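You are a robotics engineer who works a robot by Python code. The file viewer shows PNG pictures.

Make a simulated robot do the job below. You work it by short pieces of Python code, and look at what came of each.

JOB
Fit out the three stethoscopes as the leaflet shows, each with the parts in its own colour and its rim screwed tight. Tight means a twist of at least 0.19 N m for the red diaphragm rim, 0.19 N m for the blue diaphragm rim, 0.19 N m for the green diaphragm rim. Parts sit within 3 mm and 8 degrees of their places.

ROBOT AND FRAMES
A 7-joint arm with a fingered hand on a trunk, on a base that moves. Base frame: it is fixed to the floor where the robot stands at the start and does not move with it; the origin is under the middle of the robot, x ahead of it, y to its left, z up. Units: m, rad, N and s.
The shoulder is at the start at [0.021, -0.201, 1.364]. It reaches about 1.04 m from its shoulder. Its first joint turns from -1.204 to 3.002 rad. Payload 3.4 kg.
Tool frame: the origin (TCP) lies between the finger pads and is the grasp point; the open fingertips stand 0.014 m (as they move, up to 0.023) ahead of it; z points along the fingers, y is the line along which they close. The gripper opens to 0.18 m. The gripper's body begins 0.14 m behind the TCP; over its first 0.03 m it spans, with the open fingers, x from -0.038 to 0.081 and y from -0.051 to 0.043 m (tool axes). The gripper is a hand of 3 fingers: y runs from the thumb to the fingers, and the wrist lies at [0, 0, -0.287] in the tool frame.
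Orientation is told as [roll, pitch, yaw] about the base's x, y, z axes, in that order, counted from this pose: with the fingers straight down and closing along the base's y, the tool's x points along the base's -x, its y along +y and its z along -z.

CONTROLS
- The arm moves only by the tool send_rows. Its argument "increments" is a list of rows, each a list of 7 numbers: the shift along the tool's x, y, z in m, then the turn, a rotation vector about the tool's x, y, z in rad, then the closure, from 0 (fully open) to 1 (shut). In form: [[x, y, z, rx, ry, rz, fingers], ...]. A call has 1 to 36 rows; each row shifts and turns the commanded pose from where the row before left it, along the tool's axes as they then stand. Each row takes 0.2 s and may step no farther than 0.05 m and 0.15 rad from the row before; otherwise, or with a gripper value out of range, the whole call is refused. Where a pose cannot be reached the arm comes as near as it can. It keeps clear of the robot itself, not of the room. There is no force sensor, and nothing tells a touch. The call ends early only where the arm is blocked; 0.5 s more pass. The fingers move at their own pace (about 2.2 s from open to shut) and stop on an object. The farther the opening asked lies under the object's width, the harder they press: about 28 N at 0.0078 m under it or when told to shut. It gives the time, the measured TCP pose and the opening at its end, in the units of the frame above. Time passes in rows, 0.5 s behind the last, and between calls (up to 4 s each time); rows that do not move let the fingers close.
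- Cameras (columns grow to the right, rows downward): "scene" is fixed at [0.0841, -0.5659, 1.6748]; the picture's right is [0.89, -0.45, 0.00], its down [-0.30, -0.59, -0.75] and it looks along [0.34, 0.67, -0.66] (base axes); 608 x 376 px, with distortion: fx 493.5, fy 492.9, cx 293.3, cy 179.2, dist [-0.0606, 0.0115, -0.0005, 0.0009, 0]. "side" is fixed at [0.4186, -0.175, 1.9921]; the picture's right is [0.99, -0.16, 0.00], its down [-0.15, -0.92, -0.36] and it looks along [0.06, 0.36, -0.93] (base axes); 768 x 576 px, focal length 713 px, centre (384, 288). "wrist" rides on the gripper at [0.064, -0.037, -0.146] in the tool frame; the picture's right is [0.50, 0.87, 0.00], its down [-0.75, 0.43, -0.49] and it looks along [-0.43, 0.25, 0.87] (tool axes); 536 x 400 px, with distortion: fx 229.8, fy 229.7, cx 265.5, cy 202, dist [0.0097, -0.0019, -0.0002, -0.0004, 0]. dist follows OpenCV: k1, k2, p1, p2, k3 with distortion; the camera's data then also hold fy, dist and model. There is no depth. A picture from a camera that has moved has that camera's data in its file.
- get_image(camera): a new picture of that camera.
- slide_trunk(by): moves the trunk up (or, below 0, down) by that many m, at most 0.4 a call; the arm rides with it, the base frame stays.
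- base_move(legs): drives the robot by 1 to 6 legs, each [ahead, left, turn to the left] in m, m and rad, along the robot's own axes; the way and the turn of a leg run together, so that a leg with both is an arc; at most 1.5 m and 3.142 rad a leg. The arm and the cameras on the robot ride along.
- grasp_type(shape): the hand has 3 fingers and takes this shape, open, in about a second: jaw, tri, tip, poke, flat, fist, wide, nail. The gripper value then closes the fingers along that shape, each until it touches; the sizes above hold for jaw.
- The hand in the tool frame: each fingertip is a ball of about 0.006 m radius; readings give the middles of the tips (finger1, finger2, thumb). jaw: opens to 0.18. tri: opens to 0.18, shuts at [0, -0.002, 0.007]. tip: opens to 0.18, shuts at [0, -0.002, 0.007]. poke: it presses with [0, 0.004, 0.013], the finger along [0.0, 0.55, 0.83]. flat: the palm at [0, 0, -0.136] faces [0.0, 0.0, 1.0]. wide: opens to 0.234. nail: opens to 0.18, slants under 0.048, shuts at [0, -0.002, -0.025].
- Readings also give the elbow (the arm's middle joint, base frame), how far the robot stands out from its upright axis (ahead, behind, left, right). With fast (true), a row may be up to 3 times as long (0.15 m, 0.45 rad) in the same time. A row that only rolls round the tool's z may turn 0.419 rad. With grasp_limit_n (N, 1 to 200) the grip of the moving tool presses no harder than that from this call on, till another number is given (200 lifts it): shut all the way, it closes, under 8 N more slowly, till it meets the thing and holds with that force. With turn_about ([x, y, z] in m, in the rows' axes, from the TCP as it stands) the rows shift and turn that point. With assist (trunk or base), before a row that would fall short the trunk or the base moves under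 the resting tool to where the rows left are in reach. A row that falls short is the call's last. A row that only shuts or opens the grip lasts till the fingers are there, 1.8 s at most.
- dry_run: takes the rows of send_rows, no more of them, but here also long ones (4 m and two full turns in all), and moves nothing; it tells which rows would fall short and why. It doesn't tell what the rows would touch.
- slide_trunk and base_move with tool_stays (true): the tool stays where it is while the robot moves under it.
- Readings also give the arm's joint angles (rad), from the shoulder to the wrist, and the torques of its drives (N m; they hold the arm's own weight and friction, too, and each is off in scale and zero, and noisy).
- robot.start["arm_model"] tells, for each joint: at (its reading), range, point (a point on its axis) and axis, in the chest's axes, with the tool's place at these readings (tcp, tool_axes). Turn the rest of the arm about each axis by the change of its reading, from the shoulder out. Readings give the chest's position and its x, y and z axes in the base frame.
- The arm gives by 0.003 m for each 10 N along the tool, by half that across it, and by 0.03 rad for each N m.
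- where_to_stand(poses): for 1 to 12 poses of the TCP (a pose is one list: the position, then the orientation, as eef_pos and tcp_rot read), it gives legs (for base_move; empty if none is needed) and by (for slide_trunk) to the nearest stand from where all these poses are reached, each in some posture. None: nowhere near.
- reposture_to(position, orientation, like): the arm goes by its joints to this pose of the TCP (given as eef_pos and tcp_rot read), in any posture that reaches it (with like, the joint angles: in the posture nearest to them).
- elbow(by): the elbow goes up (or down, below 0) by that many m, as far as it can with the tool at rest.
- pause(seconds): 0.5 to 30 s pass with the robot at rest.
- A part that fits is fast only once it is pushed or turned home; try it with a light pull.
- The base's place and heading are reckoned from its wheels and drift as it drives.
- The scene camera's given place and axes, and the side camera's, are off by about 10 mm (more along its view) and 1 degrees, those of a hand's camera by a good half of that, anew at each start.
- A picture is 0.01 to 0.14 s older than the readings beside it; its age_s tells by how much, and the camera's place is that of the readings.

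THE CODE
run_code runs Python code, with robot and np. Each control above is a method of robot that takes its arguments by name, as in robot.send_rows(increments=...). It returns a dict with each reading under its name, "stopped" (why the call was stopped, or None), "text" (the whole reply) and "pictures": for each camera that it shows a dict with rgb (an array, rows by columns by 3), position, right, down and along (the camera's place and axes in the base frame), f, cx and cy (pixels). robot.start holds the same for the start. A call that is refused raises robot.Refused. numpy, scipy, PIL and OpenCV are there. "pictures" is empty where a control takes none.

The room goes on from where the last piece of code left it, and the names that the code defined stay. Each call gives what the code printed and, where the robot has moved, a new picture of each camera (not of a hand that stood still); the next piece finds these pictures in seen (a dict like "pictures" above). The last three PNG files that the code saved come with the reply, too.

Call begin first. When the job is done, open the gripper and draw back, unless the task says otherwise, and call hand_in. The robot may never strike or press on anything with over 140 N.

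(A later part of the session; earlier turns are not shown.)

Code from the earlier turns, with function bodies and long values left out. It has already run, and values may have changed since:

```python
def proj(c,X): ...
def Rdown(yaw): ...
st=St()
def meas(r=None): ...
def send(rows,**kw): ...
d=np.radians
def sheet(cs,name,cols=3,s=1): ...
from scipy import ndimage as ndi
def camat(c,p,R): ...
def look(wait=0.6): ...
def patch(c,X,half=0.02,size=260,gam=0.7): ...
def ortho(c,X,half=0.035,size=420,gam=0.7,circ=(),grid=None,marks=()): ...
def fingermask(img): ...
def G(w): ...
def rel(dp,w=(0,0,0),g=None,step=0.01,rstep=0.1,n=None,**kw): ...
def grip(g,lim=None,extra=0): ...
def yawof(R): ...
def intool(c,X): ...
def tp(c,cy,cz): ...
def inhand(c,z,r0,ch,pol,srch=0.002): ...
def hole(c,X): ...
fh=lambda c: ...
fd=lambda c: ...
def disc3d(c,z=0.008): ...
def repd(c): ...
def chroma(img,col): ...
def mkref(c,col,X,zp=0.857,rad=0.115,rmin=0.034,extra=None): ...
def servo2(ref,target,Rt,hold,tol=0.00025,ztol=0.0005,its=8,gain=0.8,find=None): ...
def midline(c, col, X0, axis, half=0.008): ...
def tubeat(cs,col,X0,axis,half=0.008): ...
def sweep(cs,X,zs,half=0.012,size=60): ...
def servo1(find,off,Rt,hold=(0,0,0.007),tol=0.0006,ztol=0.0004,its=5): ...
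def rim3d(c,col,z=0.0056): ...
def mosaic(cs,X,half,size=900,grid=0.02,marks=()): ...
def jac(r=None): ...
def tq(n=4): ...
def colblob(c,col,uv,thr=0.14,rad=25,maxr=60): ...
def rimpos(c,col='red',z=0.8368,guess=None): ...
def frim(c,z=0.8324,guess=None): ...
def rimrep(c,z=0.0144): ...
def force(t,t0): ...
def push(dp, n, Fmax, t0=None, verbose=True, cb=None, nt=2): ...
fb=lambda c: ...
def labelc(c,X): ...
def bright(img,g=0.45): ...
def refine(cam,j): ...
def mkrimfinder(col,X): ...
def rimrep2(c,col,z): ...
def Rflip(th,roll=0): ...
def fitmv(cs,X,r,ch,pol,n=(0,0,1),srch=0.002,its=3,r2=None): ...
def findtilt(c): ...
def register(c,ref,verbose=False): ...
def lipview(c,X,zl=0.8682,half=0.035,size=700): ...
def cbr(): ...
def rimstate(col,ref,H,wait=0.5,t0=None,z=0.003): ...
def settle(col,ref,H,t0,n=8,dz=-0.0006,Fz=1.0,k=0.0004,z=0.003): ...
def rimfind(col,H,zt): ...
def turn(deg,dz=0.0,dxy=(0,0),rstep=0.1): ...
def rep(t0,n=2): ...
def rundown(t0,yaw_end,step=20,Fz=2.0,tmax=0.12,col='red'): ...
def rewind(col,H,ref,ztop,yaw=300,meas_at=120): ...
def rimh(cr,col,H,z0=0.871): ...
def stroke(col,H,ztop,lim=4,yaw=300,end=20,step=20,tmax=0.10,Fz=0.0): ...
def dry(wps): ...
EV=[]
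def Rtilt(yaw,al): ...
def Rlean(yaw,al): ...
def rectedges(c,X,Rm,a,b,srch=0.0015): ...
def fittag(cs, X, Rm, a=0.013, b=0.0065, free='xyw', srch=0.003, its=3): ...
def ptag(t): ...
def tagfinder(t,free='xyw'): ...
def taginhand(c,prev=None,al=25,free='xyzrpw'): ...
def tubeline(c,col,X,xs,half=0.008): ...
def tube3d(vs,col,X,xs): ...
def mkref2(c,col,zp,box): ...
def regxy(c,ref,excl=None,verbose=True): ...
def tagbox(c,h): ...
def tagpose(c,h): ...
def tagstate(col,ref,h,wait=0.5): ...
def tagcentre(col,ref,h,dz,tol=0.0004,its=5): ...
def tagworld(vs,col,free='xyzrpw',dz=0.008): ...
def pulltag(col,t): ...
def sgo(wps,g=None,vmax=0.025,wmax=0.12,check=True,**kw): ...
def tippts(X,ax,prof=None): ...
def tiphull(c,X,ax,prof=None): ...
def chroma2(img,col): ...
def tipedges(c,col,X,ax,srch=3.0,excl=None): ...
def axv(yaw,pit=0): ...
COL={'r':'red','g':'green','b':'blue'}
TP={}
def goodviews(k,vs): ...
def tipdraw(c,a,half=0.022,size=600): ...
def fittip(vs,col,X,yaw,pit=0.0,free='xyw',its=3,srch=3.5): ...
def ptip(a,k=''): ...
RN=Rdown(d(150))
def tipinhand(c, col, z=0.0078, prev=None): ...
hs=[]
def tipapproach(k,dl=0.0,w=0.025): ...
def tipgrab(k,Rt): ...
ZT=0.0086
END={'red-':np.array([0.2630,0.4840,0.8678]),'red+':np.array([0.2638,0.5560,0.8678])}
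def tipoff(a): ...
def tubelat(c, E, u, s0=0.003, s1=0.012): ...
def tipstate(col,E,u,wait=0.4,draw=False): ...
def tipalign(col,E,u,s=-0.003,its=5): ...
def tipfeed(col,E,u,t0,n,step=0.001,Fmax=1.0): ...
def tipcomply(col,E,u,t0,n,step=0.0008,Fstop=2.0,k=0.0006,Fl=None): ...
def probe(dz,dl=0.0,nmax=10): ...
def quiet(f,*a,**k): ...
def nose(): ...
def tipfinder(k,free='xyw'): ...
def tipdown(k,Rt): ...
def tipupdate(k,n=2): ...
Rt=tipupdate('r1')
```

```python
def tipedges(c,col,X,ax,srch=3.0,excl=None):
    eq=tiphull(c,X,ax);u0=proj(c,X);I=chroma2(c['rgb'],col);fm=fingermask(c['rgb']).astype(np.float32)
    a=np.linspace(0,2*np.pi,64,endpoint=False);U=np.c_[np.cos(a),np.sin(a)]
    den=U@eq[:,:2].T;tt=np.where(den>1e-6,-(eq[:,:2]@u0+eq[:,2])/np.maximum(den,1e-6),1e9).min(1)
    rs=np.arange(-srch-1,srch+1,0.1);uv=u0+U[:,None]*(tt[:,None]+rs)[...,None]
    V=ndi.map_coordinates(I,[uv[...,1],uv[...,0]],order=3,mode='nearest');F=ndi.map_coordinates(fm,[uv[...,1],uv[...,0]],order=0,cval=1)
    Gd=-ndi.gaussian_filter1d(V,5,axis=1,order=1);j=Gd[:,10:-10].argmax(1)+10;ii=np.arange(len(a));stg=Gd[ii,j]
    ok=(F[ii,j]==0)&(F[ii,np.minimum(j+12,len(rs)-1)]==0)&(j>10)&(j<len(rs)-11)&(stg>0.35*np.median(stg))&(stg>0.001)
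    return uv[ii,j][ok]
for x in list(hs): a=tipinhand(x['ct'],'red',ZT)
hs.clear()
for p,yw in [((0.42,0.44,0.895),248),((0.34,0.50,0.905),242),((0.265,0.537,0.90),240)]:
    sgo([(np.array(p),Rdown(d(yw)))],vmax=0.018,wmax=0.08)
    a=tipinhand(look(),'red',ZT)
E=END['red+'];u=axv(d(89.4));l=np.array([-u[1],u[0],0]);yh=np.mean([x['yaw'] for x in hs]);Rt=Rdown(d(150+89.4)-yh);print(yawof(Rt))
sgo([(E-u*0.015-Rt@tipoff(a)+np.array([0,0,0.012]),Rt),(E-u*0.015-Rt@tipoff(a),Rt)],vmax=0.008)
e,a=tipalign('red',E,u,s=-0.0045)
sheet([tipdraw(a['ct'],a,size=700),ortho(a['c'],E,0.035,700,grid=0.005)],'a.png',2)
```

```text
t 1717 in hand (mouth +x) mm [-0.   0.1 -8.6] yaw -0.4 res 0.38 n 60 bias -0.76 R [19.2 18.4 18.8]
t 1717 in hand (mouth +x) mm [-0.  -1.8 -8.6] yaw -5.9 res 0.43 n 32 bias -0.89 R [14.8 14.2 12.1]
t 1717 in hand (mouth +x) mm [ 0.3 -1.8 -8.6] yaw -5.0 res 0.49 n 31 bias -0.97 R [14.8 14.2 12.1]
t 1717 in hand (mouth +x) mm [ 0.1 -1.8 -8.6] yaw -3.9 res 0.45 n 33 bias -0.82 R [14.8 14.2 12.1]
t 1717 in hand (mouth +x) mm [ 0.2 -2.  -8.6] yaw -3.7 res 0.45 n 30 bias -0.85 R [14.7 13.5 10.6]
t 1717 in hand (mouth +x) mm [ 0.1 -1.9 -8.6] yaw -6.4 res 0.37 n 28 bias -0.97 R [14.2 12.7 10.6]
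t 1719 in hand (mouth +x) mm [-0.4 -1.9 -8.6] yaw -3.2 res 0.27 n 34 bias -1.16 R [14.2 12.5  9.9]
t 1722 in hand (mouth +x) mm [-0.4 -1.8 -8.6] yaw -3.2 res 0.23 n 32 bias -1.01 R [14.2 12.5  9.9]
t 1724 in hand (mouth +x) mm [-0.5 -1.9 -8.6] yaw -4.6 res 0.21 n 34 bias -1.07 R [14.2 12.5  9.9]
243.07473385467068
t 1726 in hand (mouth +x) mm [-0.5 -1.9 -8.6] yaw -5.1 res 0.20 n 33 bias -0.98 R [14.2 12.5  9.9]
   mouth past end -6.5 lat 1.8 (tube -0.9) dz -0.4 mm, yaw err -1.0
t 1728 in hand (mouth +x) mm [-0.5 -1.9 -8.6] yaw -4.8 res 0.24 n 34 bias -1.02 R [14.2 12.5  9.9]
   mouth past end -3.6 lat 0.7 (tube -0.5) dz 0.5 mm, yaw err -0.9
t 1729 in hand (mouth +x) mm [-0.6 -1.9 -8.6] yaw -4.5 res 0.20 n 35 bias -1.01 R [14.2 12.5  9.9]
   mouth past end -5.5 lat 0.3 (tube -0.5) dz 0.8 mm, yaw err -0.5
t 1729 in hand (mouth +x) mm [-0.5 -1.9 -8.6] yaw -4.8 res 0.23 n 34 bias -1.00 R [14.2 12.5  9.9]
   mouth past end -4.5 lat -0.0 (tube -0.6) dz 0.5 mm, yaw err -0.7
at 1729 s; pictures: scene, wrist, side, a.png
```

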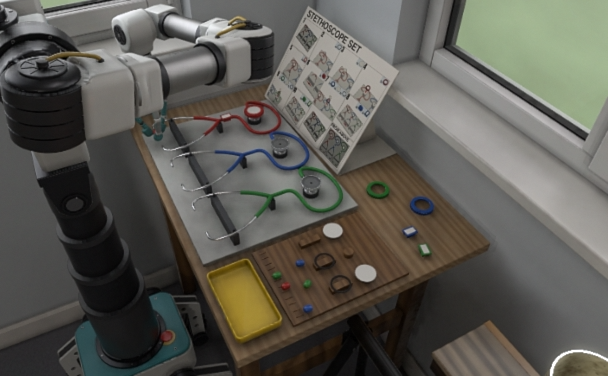

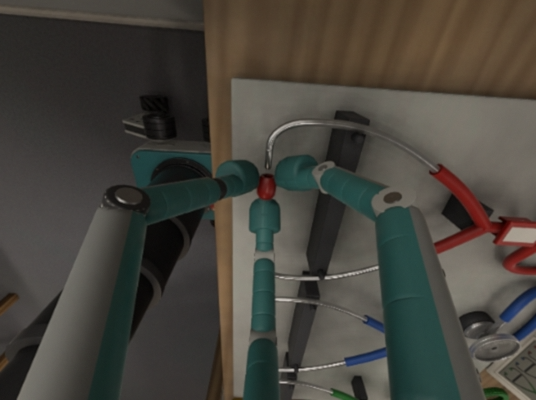

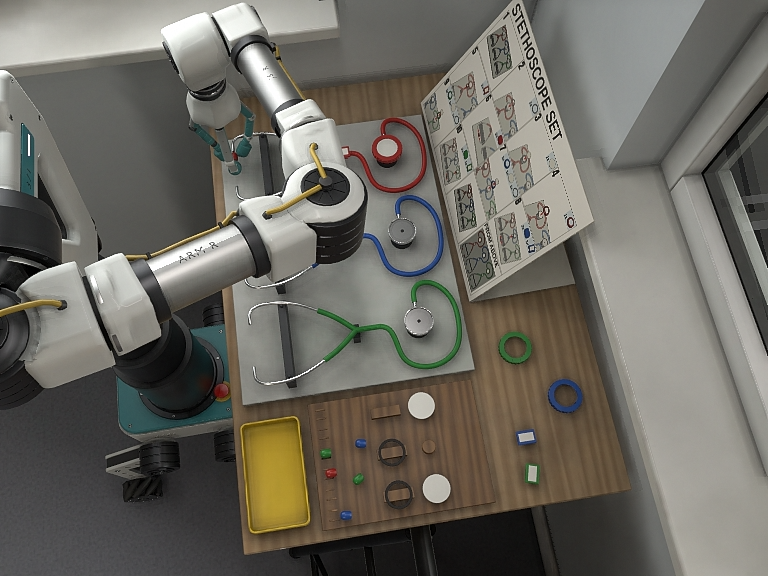

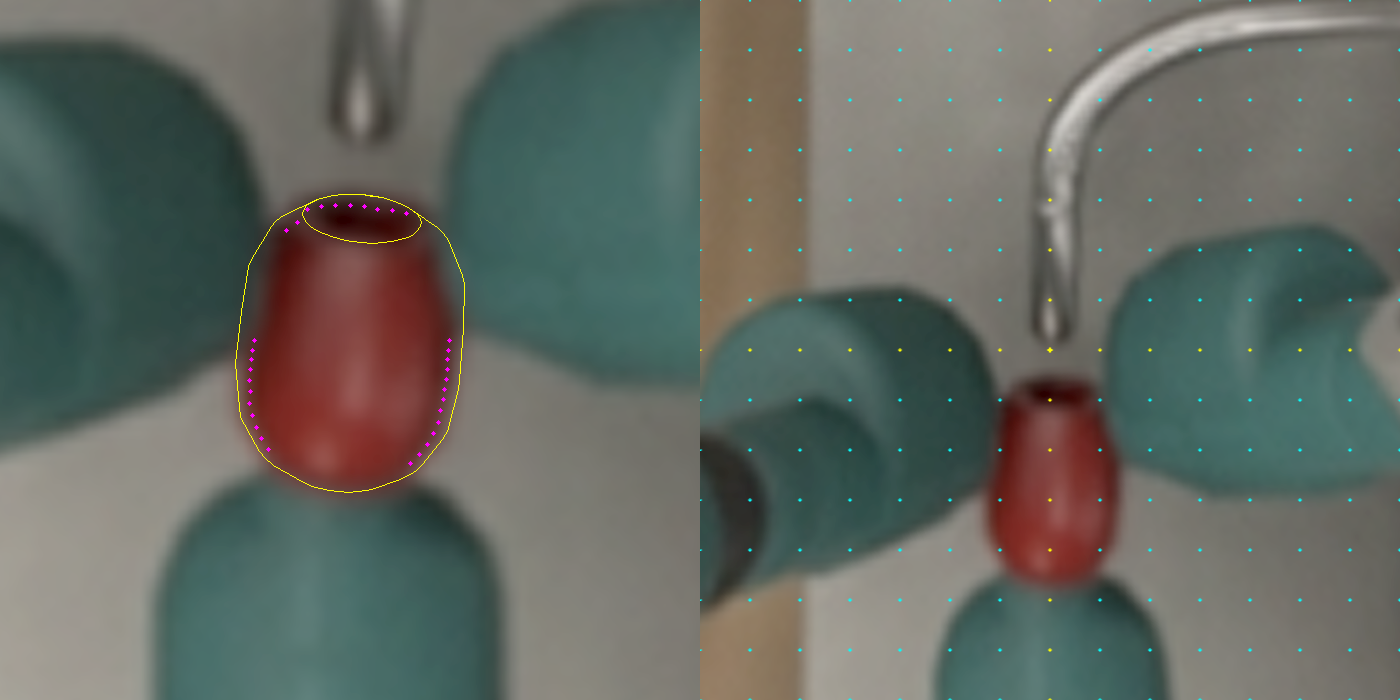

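```python
def wiggle(u,r=0.0007,turns=1,adv=0.0,n=8):
    l=np.array([-u[1],u[0],0]);z=np.array([0,0,1.]);p,R=meas();pts=[np.zeros(3)]
    N=n*turns
    for i in range(N+1): th=2*np.pi*i/n;pts.append(r*(np.cos(th)*l+np.sin(th)*z)+u*adv*i/N)
    pts.append(u*adv)
    rows=[[*map(float,R.T@(b-a_)),0,0,0,float(st.grip)] for a_,b in zip(pts[:-1],pts[1:])]
    return send(rows)
def fstate(col,E,u,t0):
    l=np.array([-u[1],u[0],0]);F=force(tq(2),t0);Fl=np.array([F@u,F@l,F[2]]);print('F along,left,up',Fl.round(1));e,a=tipstate(col,E,u,0);return e,a,Fl
hs.clear()
rel([0,0,-0.0003])
t0=tq(3)
e,a,Fl=tipcomply('red',E,u,t0,12,step=0.0008,Fstop=1.3)
if e[0]<0.003:
    wiggle(u);e,a,Fl=fstate('red',E,u,t0)
sheet([patch(a['ct'],np.array([0.002,0,-ZT]),0.022,450) for a in hs[-8:]],'b.png',4)
```

```text
F along,left,up [-0.  -0.1 -0.1]
t 1734 in hand (mouth +x) mm [-0.6 -1.9 -8.6] yaw -5.0 res 0.18 n 34 bias -1.01 R [14.2 12.5  9.9]
   mouth past end -3.0 lat -2.7 (tube 0.9) dz 0.3 mm, yaw err -0.9
F along,left,up [-0.2 -0.2  0. ]
t 1735 in hand (mouth +x) mm [-0.5 -1.9 -8.6] yaw -4.1 res 0.18 n 33 bias -1.00 R [14.2 12.5  9.9]
   mouth past end -3.2 lat -1.5 (tube 0.6) dz -1.7 mm, yaw err -0.1
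F along,left,up [-0.1 -0.1 -0.1]
t 1737 in hand (mouth +x) mm [-0.6 -1.9 -8.6] yaw -4.6 res 0.18 n 34 bias -1.01 R [14.2 12.5  9.9]
   mouth past end -2.6 lat -1.5 (tube 1.3) dz 0.2 mm, yaw err -0.6
F along,left,up [-0.1 -0.1  0. ]
t 1738 in hand (mouth +x) mm [-0.9 -1.9 -8.6] yaw -5.5 res 0.23 n 36 bias -1.09 R [14.2 12.5  9.9]
   mouth past end -1.3 lat -1.8 (tube 1.3) dz -1.9 mm, yaw err -1.5
F along,left,up [-0.5 -0.  -0.2]
t 1740 in hand (mouth +x) mm [-1.  -1.8 -8.6] yaw -3.6 res 0.30 n 36 bias -1.11 R [14.2 12.5  9.9]
   mouth past end -0.4 lat 2.7 (tube -2.8) dz -0.9 mm, yaw err 0.4
F along,left,up [-1.   0.8 -0.4]
t 1742 in hand (mouth +x) mm [-1.3 -1.6 -8.6] yaw -3.1 res 0.36 n 34 bias -1.15 R [14.2 12.5 10.8]
   mouth past end -0.2 lat -0.9 (tube 1.4) dz -0.3 mm, yaw err 0.9
F along,left,up [-0.9  0.9 -0.1]
t 1743 in hand (mouth +x) mm [-1.4 -1.5 -8.6] yaw -3.0 res 0.35 n 33 bias -1.24 R [13.5 12.5 10.8]
   mouth past end -0.3 lat -0.9 (tube 1.4) dz -0.3 mm, yaw err 1.1
F along,left,up [-0.5 -0.6 -0.9]
t 1745 in hand (mouth +x) mm [-1.  -1.8 -8.6] yaw -4.7 res 0.21 n 33 bias -1.16 R [14.4 12.5 10.6]
   mouth past end -0.0 lat 2.8 (tube -2.6) dz -0.4 mm, yaw err -0.7
F along,left,up [-0.4 -0.5 -0.7]
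t 1746 in hand (mouth +x) mm [-1.  -1.8 -8.6] yaw -5.5 res 0.21 n 33 bias -1.17 R [14.4 12.5 10.6]
   mouth past end -0.0 lat 2.6 (tube -2.6) dz -0.4 mm, yaw err -1.5
F along,left,up [-0.2  1.3  0.2]
t 1748 in hand (mouth +x) mm [-1.  -1.6 -8.6] yaw -3.1 res 0.26 n 31 bias -1.16 R [13.4 12.5 10.5]
   mouth past end -0.5 lat -1.0 (tube 0.4) dz -1.4 mm, yaw err 1.0
F along,left,up [-0.   0.2 -0.1]
t 1749 in hand (mouth +x) mm [-0.8 -1.9 -8.6] yaw -3.0 res 0.27 n 36 bias -1.14 R [14.3 12.5  9.7]
   mouth past end -0.8 lat -0.9 (tube 0.4) dz -1.1 mm, yaw err 1.0
F along,left,up [-0.7 -0.9  0.4]
t 1751 in hand (mouth +x) mm [-1.5 -2.3 -8.6] yaw -6.3 res 0.27 n 33 bias -1.18 R [15.2 12.5  9.7]
   mouth past end -0.5 lat 2.3 (tube -2.6) dz -1.3 mm, yaw err -2.3
F along,left,up [-0.5  0.   0.4]
t 1754 in hand (mouth +x) mm [-1.3 -2.1 -8.6] yaw -5.6 res 0.27 n 33 bias -1.16 R [14.8 12.5  9.7]
   mouth past end -0.5 lat 1.2 (tube -1.5) dz -0.7 mm, yaw err -1.6
at 1754 s; pictures: scene, wrist, side, b.png
```

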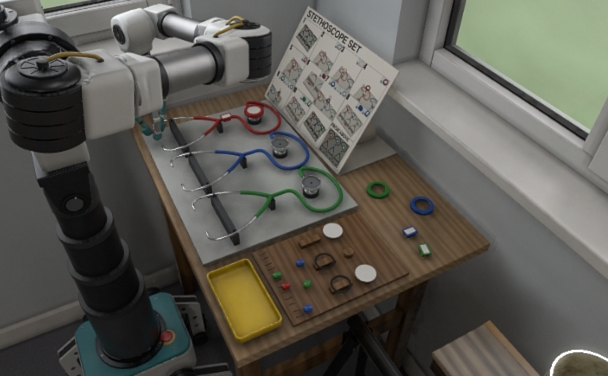

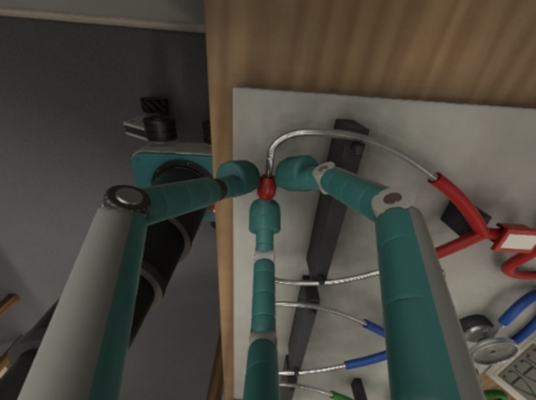

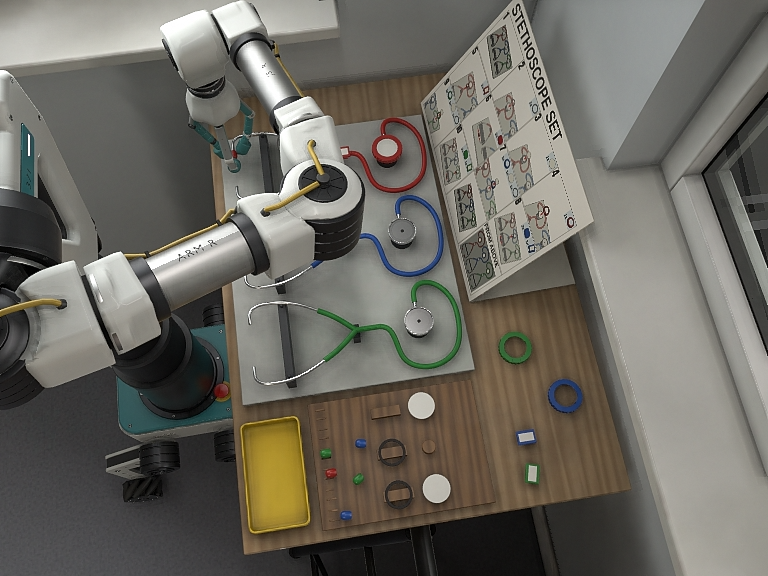

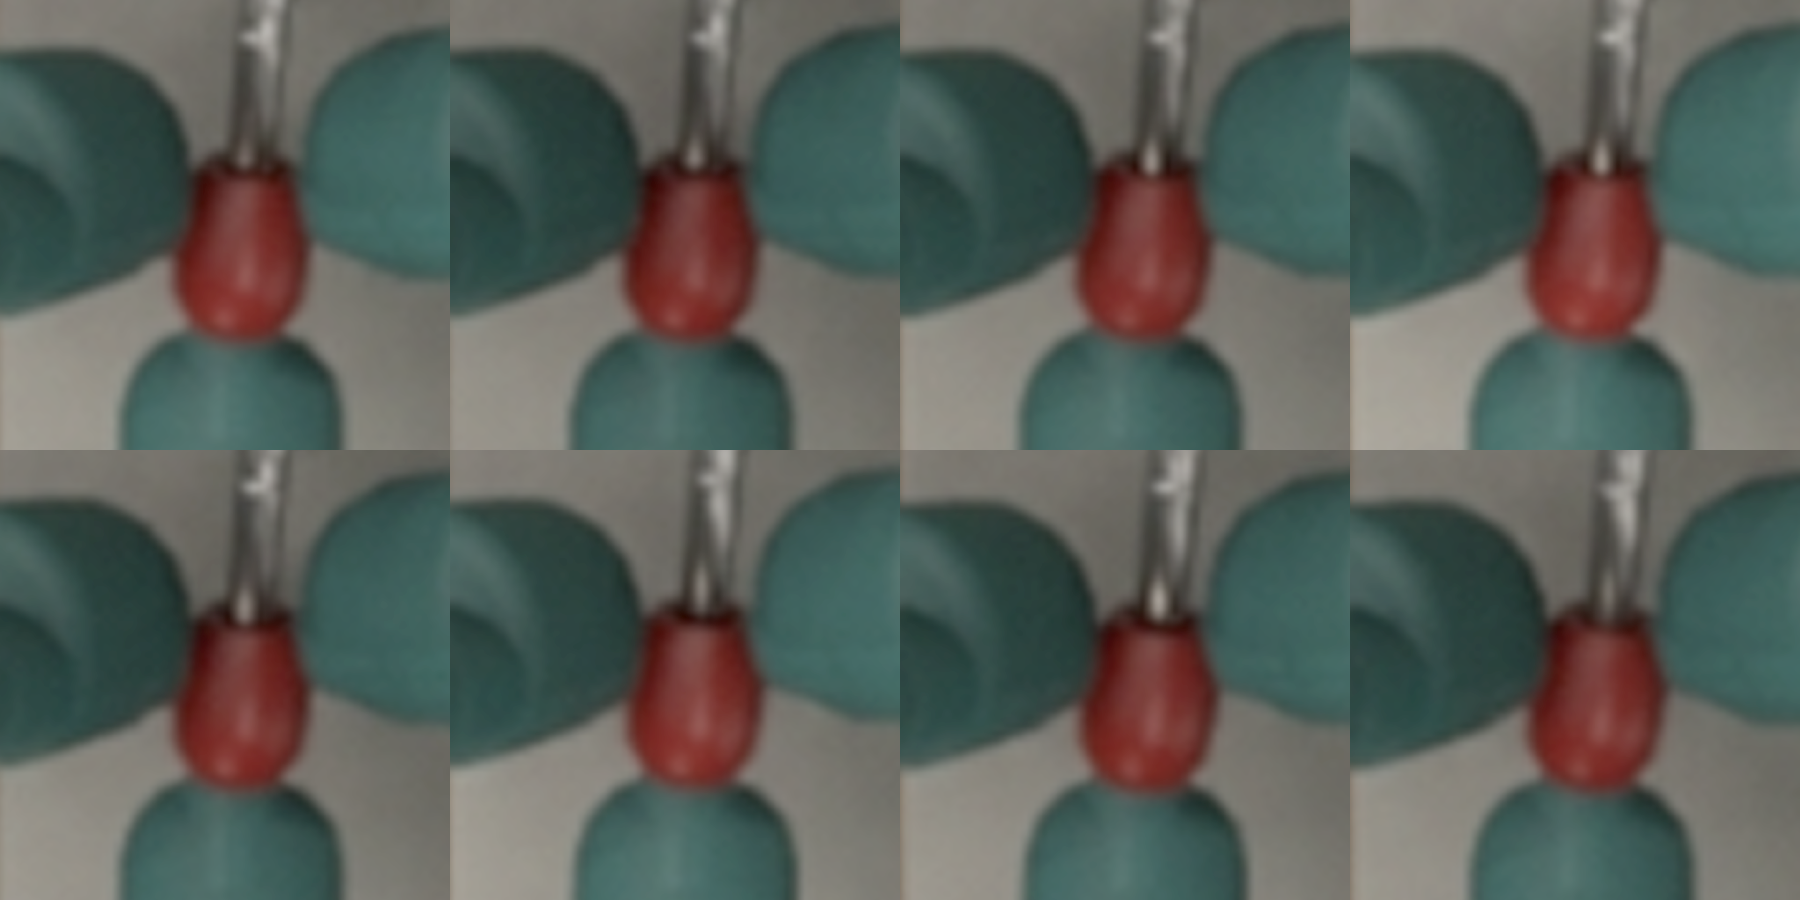

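```python
hs.clear()
grip(1.0,lim=8,extra=1)
e,a,Fl=fstate('red',E,u,t0)
def tippush(col,E,u,t0,n,Fstop,step=0.0007,k=0.00025,Fl=None):
    l=np.array([-u[1],u[0],0])
    for i in range(n):
        lat=np.zeros(2) if Fl is None else np.clip(np.where(np.abs(Fl[1:])>0.5,Fl[1:],0)*k,-0.0005,0.0005)
        rel(u*step+l*lat[0]+np.array([0,0,lat[1]]));e,a,Fl=fstate(col,E,u,t0)
        if -Fl[0]>Fstop or np.linalg.norm(Fl[1:])>4: break
    return e,a,Fl
e,a,Fl=tippush('red',E,u,t0,8,5.0,Fl=Fl)
sheet([patch(a['ct'],np.array([0.002,0,-ZT]),0.022,450) for a in hs[-8:]],'a.png',4)
```

```text
F along,left,up [-0.8  0.1  0.2]
t 1756 in hand (mouth +x) mm [-1.3 -2.2 -8.6] yaw -3.2 res 0.27 n 28 bias -1.14 R [14.2 12.5  9.5]
   mouth past end -0.7 lat 1.3 (tube -1.4) dz -0.8 mm, yaw err 0.9
F along,left,up [-1.8  1.1  1.1]
t 1757 in hand (mouth +x) mm [-1.8 -2.4 -8.6] yaw -7.6 res 0.39 n 31 bias -1.33 R [14.2 12.5  9.5]
   mouth past end -0.6 lat 1.9 (tube -3.0) dz -1.1 mm, yaw err -3.5
F along,left,up [-1.9 -0.1  0.5]
t 1759 in hand (mouth +x) mm [-1.5 -1.9 -8.6] yaw -3.6 res 0.26 n 27 bias -1.16 R [13.7 12.9  8.4]
   mouth past end 0.9 lat 1.8 (tube -1.7) dz -0.8 mm, yaw err 0.4
F along,left,up [-2.7  0.5 -0.2]
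t 1760 in hand (mouth +x) mm [-1.4 -2.  -8.6] yaw -3.0 res 0.23 n 27 bias -1.19 R [13.7 12.9  8.4]
   mouth past end 1.0 lat 3.0 (tube -3.0) dz -0.5 mm, yaw err 1.1
F along,left,up [-2.7  0.2 -0.1]
t 1761 in hand (mouth +x) mm [-1.3 -2.  -8.6] yaw -2.4 res 0.26 n 29 bias -1.19 R [13.7 12.9  9.8]
   mouth past end 1.4 lat -0.6 (tube 1.3) dz -0.3 mm, yaw err 1.6
F along,left,up [-3.1  0.4 -0.3]
t 1763 in hand (mouth +x) mm [-1.3 -2.1 -8.6] yaw -0.9 res 0.30 n 28 bias -1.24 R [14.4 11.8  8.2]
   mouth past end 0.8 lat 1.4 (tube -0.9) dz -0.8 mm, yaw err 3.2
F along,left,up [-3.6  0.3  0.5]
t 1765 in hand (mouth +x) mm [-1.8 -2.  -8.6] yaw -4.8 res 0.29 n 31 bias -1.26 R [13.6 12.9  8.2]
   mouth past end 2.3 lat 1.4 (tube -0.9) dz -0.5 mm, yaw err -0.8
F along,left,up [-3.5 -0.1  0.2]
t 1766 in hand (mouth +x) mm [-1.7 -2.  -8.6] yaw 0.3 res 0.32 n 31 bias -1.25 R [13.7 12.9  8.2]
   mouth past end 2.3 lat 1.8 (tube -0.7) dz -0.7 mm, yaw err 4.3
F along,left,up [-4.2  0.   0.1]
t 1768 in hand (mouth +x) mm [-2.1 -2.  -8.6] yaw -5.2 res 0.27 n 31 bias -1.24 R [13.9 12.9  9.2]
   mouth past end 2.8 lat 2.6 (tube -2.5) dz 0.0 mm, yaw err -1.2
at 1768 s; pictures: scene, wrist, side, a.png
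```

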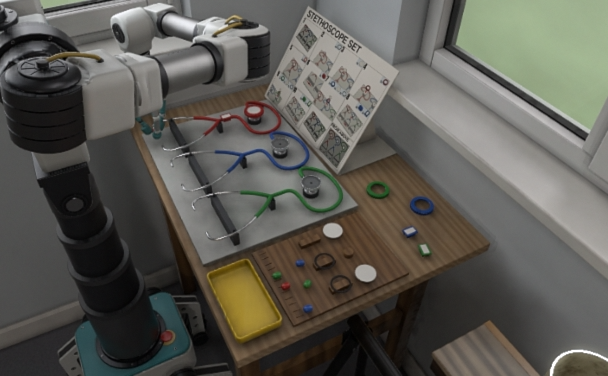

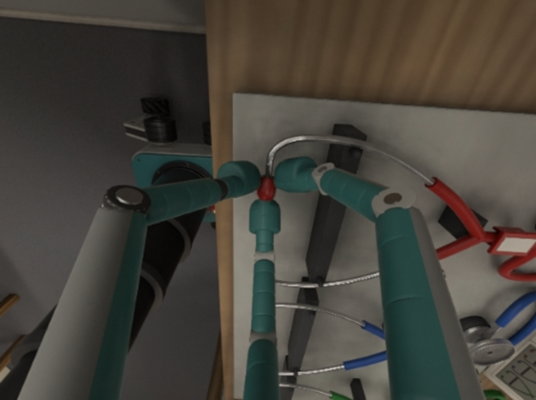

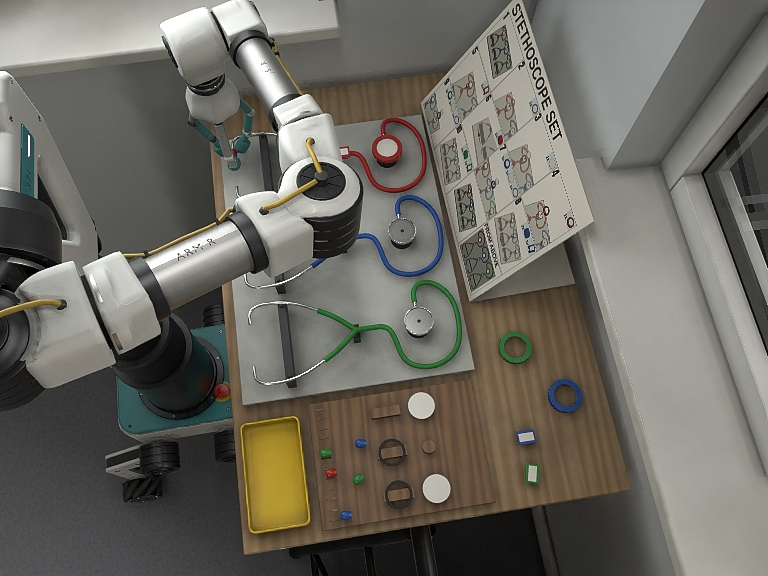

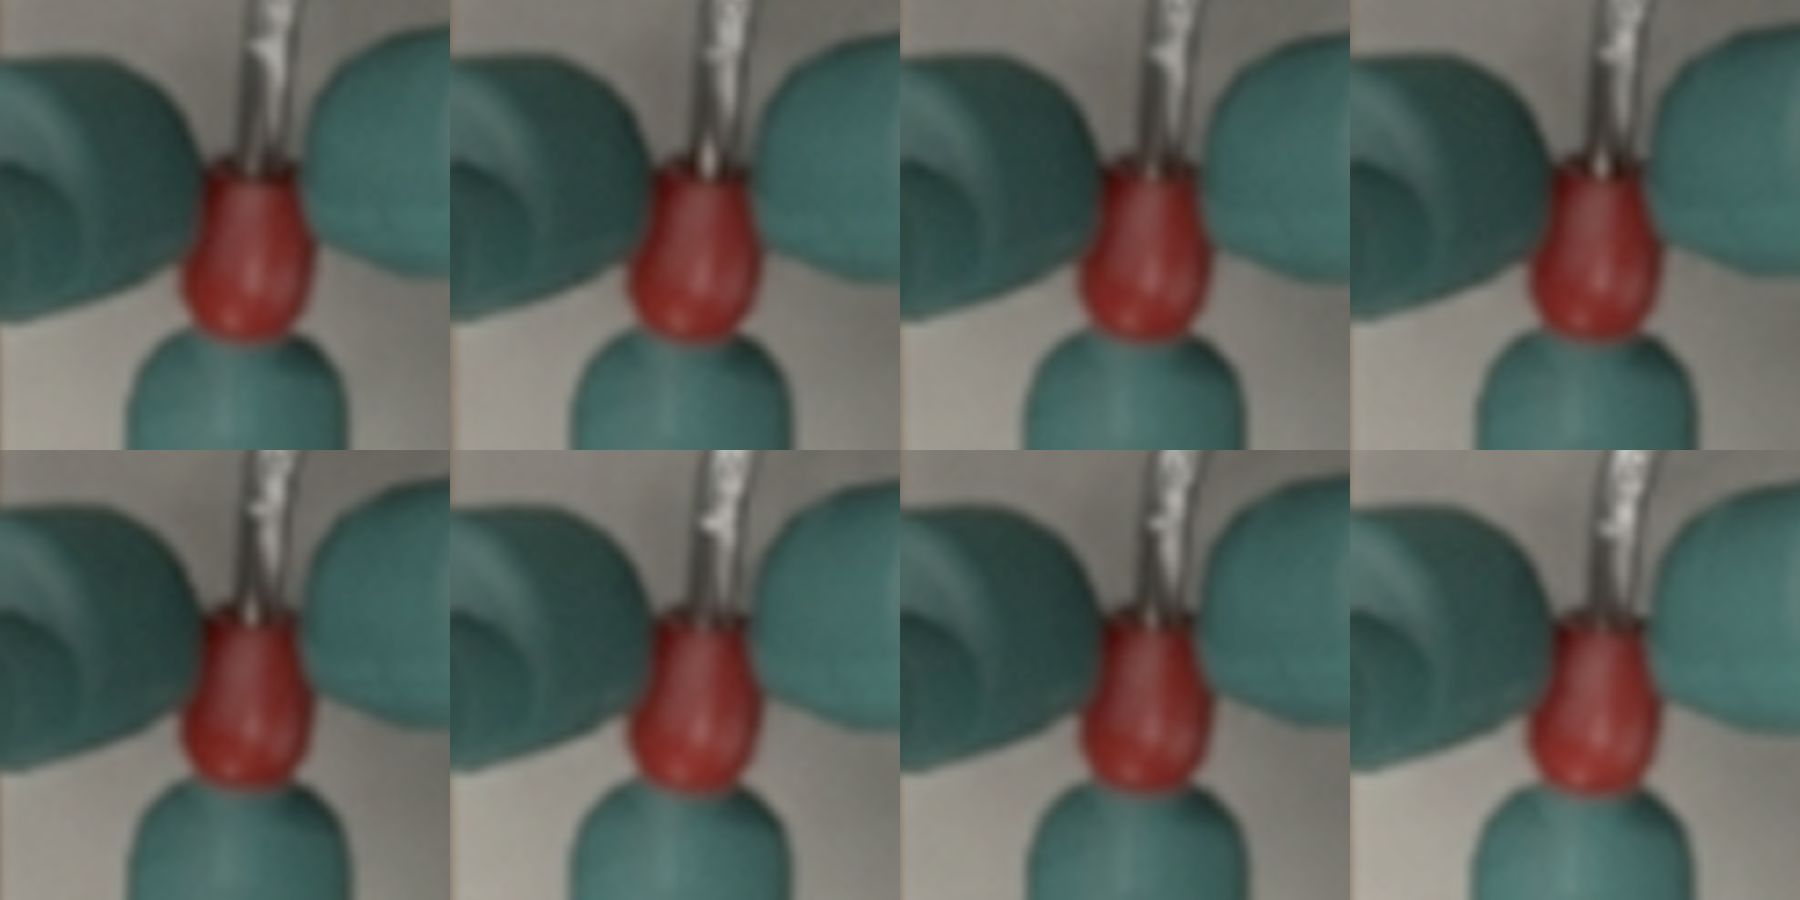

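```python
hs.clear()
e,a,Fl=tippush('red',E,u,t0,14,10.0,step=0.0008,Fl=Fl)
sheet([patch(a['ct'],np.array([0.005,0,-ZT]),0.026,450) for a in hs[-8:]],'b.png',4)
```

```text
F along,left,up [-5.1 -0.1  0.8]
t 1769 in hand (mouth +x) mm [-2.5 -2.1 -8.6] yaw -6.1 res 0.27 n 33 bias -1.28 R [13.9 14.6  9.2]
   mouth past end 2.7 lat 1.1 (tube -1.2) dz -0.4 mm, yaw err -2.0
F along,left,up [-6.3  0.4 -0.1]
t 1770 in hand (mouth +x) mm [-2.7 -1.9 -8.6] yaw -3.2 res 0.29 n 30 bias -1.29 R [13.  14.4  9.2]
   mouth past end 2.9 lat 1.2 (tube -1.3) dz -0.5 mm, yaw err 0.9
F along,left,up [-7.3  1.   1. ]
t 1772 in hand (mouth +x) mm [-3.  -1.9 -8.6] yaw -3.1 res 0.39 n 31 bias -1.29 R [13.  14.4  9.2]
   mouth past end 3.1 lat 1.3 (tube -1.4) dz -0.9 mm, yaw err 1.0
F along,left,up [-7.8  0.4  0.2]
t 1774 in hand (mouth +x) mm [-3.4 -2.1 -8.6] yaw -5.3 res 0.22 n 34 bias -1.34 R [13.  14.4  9.2]
   mouth past end 3.8 lat 0.9 (tube -0.8) dz 0.3 mm, yaw err -1.2
F along,left,up [-7.7  0.3  0.1]
TIP NOT FOUND
Traceback (most recent call last):
  File "code164", line 8, in tippush
    rel(u*step+l*lat[0]+np.array([0,0,lat[1]]));e,a,Fl=fstate(col,E,u,t0)
                                                       ~~~~~~^^^^^^^^^^^^
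  File "code163", line 9, in fstate
    l=np.array([-u[1],u[0],0]);F=force(tq(2),t0);Fl=np.array([F@u,F@l,F[2]]);print('F along,left,up',Fl.round(1));e,a=tipstate(col,E,u,0);return e,a,Fl
                                                                                                                      ~~~~~~~~^^^^^^^^^^^
  File "code142", line 11, in tipstate
    c=look(wait);a=tipinhand(c,col,ZT);l=np.array([-u[1],u[0],0])
                   ~~~~~~~~~^^^^^^^^^^
  File "code136", line 24, in tipinhand
    if a is None or a['n']<15: print('TIP NOT FOUND');raise RuntimeError('lost')
                                                      ^^^^^^^^^^^^^^^^^^^^^^^^^^
RuntimeError: lost
at 1775 s; pictures: scene, wrist, side
```

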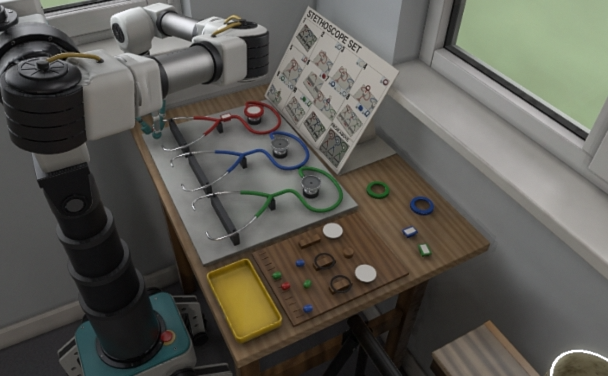

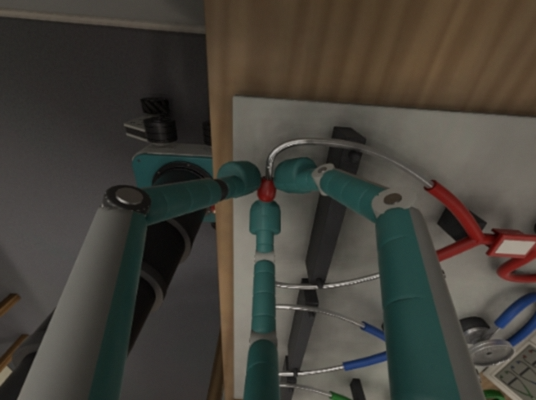

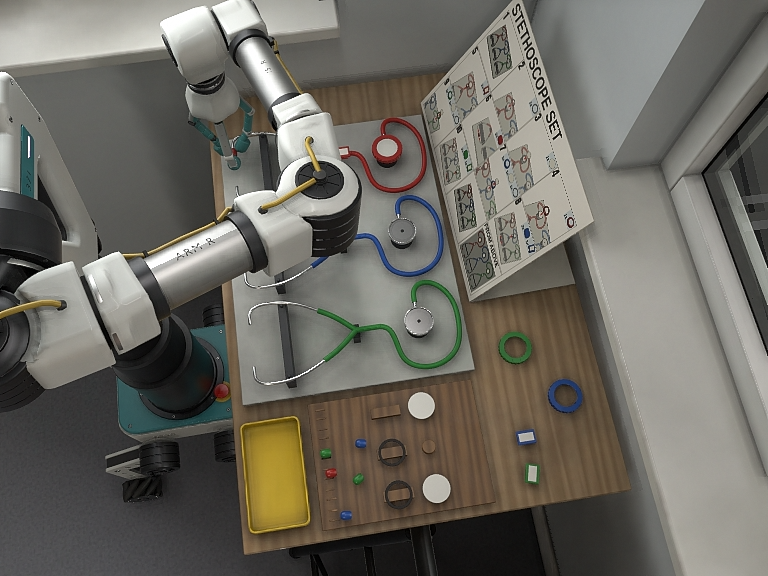

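```python
c=look();ct=camat(c,np.zeros(3),RN)
sheet([patch(x,np.array([0.005,0,-ZT]),0.026,600) for x in (hs[0]['ct'],hs[2]['ct'],ct)]+[ortho(c,E,0.03,600,grid=0.005)],'a.png',4)
print(c['tips'],c['P'],force(tq(2),t0))
```

```text
[[ 0.0105  0.0077  0.0068]
 [-0.0118  0.0082  0.0068]
 [ 0.0001 -0.0092  0.0069]] [0.2612 0.5546 0.8775] [-0.5278 -7.4783 -0.0103]
at 1776 s; pictures: scene, wrist, side
```

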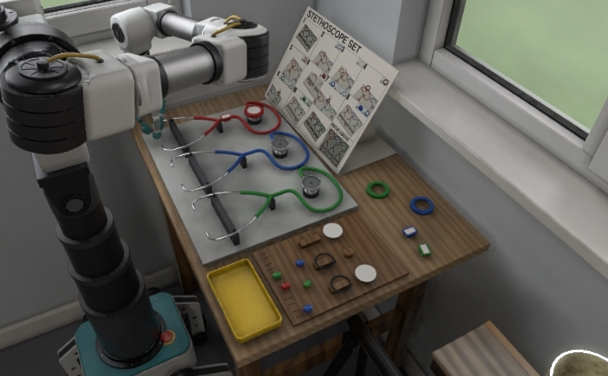

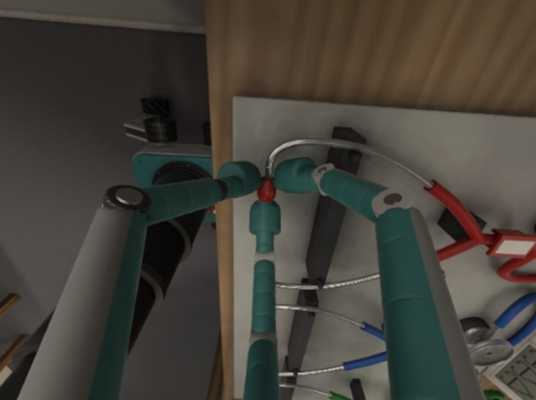

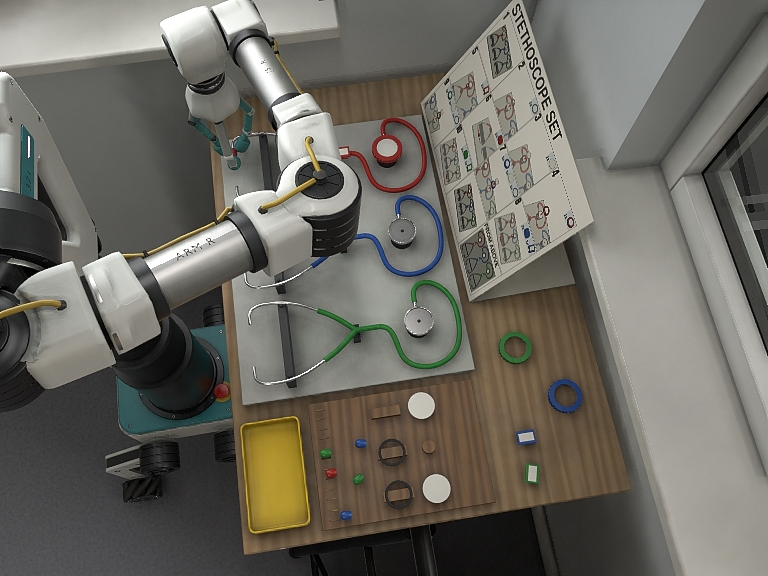

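```python
sheet([patch(x,np.array([0.005,0,-ZT]),0.026,600) for x in (hs[0]['ct'],hs[2]['ct'],ct)]+[ortho(c,E,0.03,600,grid=0.005),ortho(EV[1],E,0.03,600,grid=0.005)],'a.png',3)
```

```text
at 1776 s; pictures: a.png
```

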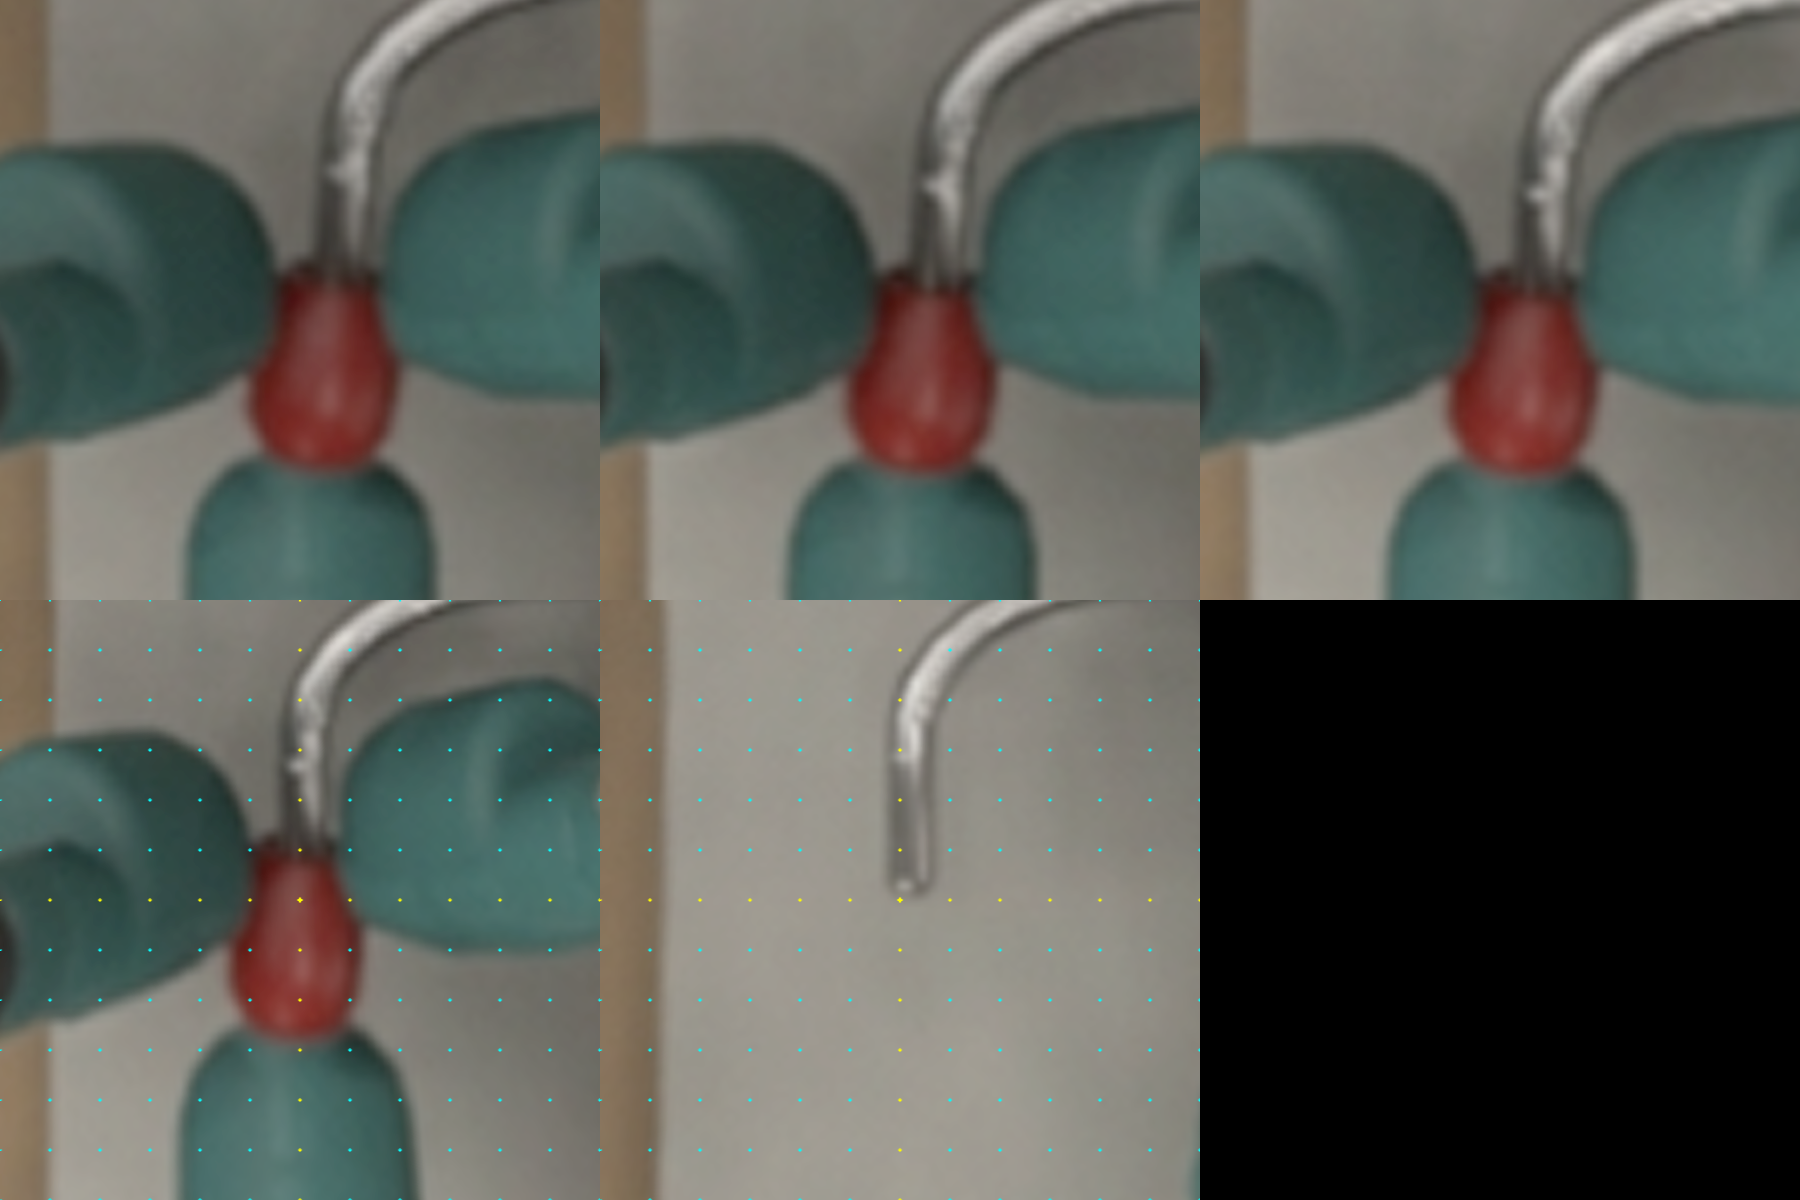

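```python
rel(-u*0.004,step=0.001)
grip(G(0.023),lim=30,extra=1)
def tipon(col,E,u,c=None,s=None,wait=0.5):
    c=c or look(wait);l=np.array([-u[1],u[0],0]);best=None
    for s0 in ([s] if s is not None else [-0.005,-0.002,0.001]):
        a=fittip([c],col,E+u*s0,np.arctan2(u[1],u[0]),free='xy',srch=4)
        if a and a['n']>14 and (best is None or a['res']/a['n']<best['res']/best['n']): best=a
    a=best;A=c['P']+c['R']@c['tips'][1]
    print('   tip centre vs tube end: along %.1f lat %.1f | rear finger along %.1f lat %.1f dz %.1f | res %.2f n %d R'%((a['X']-E)@u*1e3,(a['X']-E)@l*1e3,(A-a['X'])@u*1e3,(c['P']-a['X'])@l*1e3,(c['P'][2]-ZT-E[2])*1e3,a['res'],a['n']),(np.linalg.norm(c['tips'][:,:2],axis=1)*1000).round(1));a['c']=c
    return a
a=tipon('red',E,u);t0=tq(3)
lat=(a['X']-a['c']['P'])@l+0.0006
rel(l*lat+np.array([0,0,E[2]+ZT-0.0007-a['c']['P'][2]]));a=tipon('red',E,u)
def tiphome(col,E,u,t0,n=16,Fstop=16,step=0.001):
    l=np.array([-u[1],u[0],0]);out=[]
    for i in range(n):
        rel(u*step);F=force(tq(2),t0);Fl=np.array([F@u,F@l,F[2]]);print('F',Fl.round(1),end='');a=tipon(col,E,u,wait=0);out.append(a)
        if -Fl[0]>Fstop or np.linalg.norm(Fl[1:])>5: break
    return out
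o=tiphome('red',E,u,t0)
sheet([ortho(a['c'],E,0.025,450,grid=0.005) for a in o[-8:]],'a.png',4)
```

```text
tip centre vs tube end: along -3.3 lat -0.1 | rear finger along -15.5 lat 2.5 dz 0.1 | res 0.20 n 53 R [18.4 17.7 17.3]
   tip centre vs tube end: along -3.3 lat 0.7 | rear finger along -15.0 lat 1.1 dz -1.8 | res 0.25 n 49 R [18.4 17.7 17.3]
F [0.  0.  0.1]   tip centre vs tube end: along -3.4 lat 0.6 | rear finger along -14.9 lat 1.1 dz -1.7 | res 0.25 n 50 R [18.4 17.7 17.3]
F [-0.4 -0.  -0. ]   tip centre vs tube end: along -4.0 lat -0.4 | rear finger along -14.5 lat 0.8 dz -1.0 | res 0.24 n 48 R [18.4 18.5 17.3]
F [-1.2  0.2 -0.2]   tip centre vs tube end: along -3.3 lat -0.4 | rear finger along -14.1 lat 1.1 dz -1.7 | res 0.16 n 48 R [18.4 18.7 17.3]
F [-2.6  0.2 -0.1]   tip centre vs tube end: along -3.7 lat -0.8 | rear finger along -13.0 lat 0.7 dz -1.7 | res 0.19 n 48 R [18.4 17.9 17.3]
F [-3.5  0.2 -0.3]   tip centre vs tube end: along -3.4 lat -1.1 | rear finger along -12.9 lat 1.1 dz -1.4 | res 0.25 n 48 R [18.4 17.9 17.3]
F [-5.   0.2 -0.3]   tip centre vs tube end: along -3.4 lat -0.9 | rear finger along -12.0 lat 0.8 dz -0.7 | res 0.17 n 45 R [18.4 18.2 17.3]
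F [-5.6  0.1 -0. ]   tip centre vs tube end: along -3.2 lat -1.1 | rear finger along -12.5 lat 0.7 dz -1.0 | res 0.26 n 48 R [18.4 18.2 17.3]
F [-7.4 -0.2  0.8]   tip centre vs tube end: along -3.5 lat -1.1 | rear finger along -12.0 lat 0.9 dz -1.4 | res 0.25 n 46 R [18.4 17.9 17.3]
F [-7.8 -0.2 -0. ]   tip centre vs tube end: along -3.4 lat -1.0 | rear finger along -12.9 lat 0.9 dz -1.2 | res 0.22 n 47 R [18.4 19.3 17.3]
F [-9.3  0.   0.6]   tip centre vs tube end: along -2.6 lat -0.9 | rear finger along -13.1 lat 0.7 dz -0.8 | res 0.24 n 45 R [18.4 19.9 17.3]
F [-7.8 -0.  -0.3]   tip centre vs tube end: along 2.6 lat -0.8 | rear finger along -11.9 lat 0.2 dz -0.7 | res 0.27 n 47 R [18.4 16.  17.3]
F [-7.1 -0.1  0.8]   tip centre vs tube end: along 2.2 lat -1.4 | rear finger along -11.9 lat 0.5 dz -1.1 | res 0.23 n 44 R [18.4 16.9 17.3]
F [-6.5  0.6  0.6]   tip centre vs tube end: along 2.9 lat -0.4 | rear finger along -13.4 lat 0.0 dz -1.9 | res 0.25 n 44 R [18.4 18.9 17.3]
F [-7.2  0.3  0. ]   tip centre vs tube end: along 3.2 lat -0.3 | rear finger along -11.8 lat 0.3 dz -1.6 | res 0.27 n 45 R [18.4 17.9 17.3]
F [-8.5  0.5  0.4]   tip centre vs tube end: along 3.2 lat -0.4 | rear finger along -11.6 lat -0.0 dz -1.4 | res 0.27 n 45 R [18.4 17.8 17.3]
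F [-10.7   0.1   1.2]   tip centre vs tube end: along 3.1 lat -1.2 | rear finger along -12.4 lat -0.3 dz -2.8 | res 0.33 n 42 R [18.4 18.3 17.3]
at 1809 s; pictures: scene, wrist, side, a.png
```

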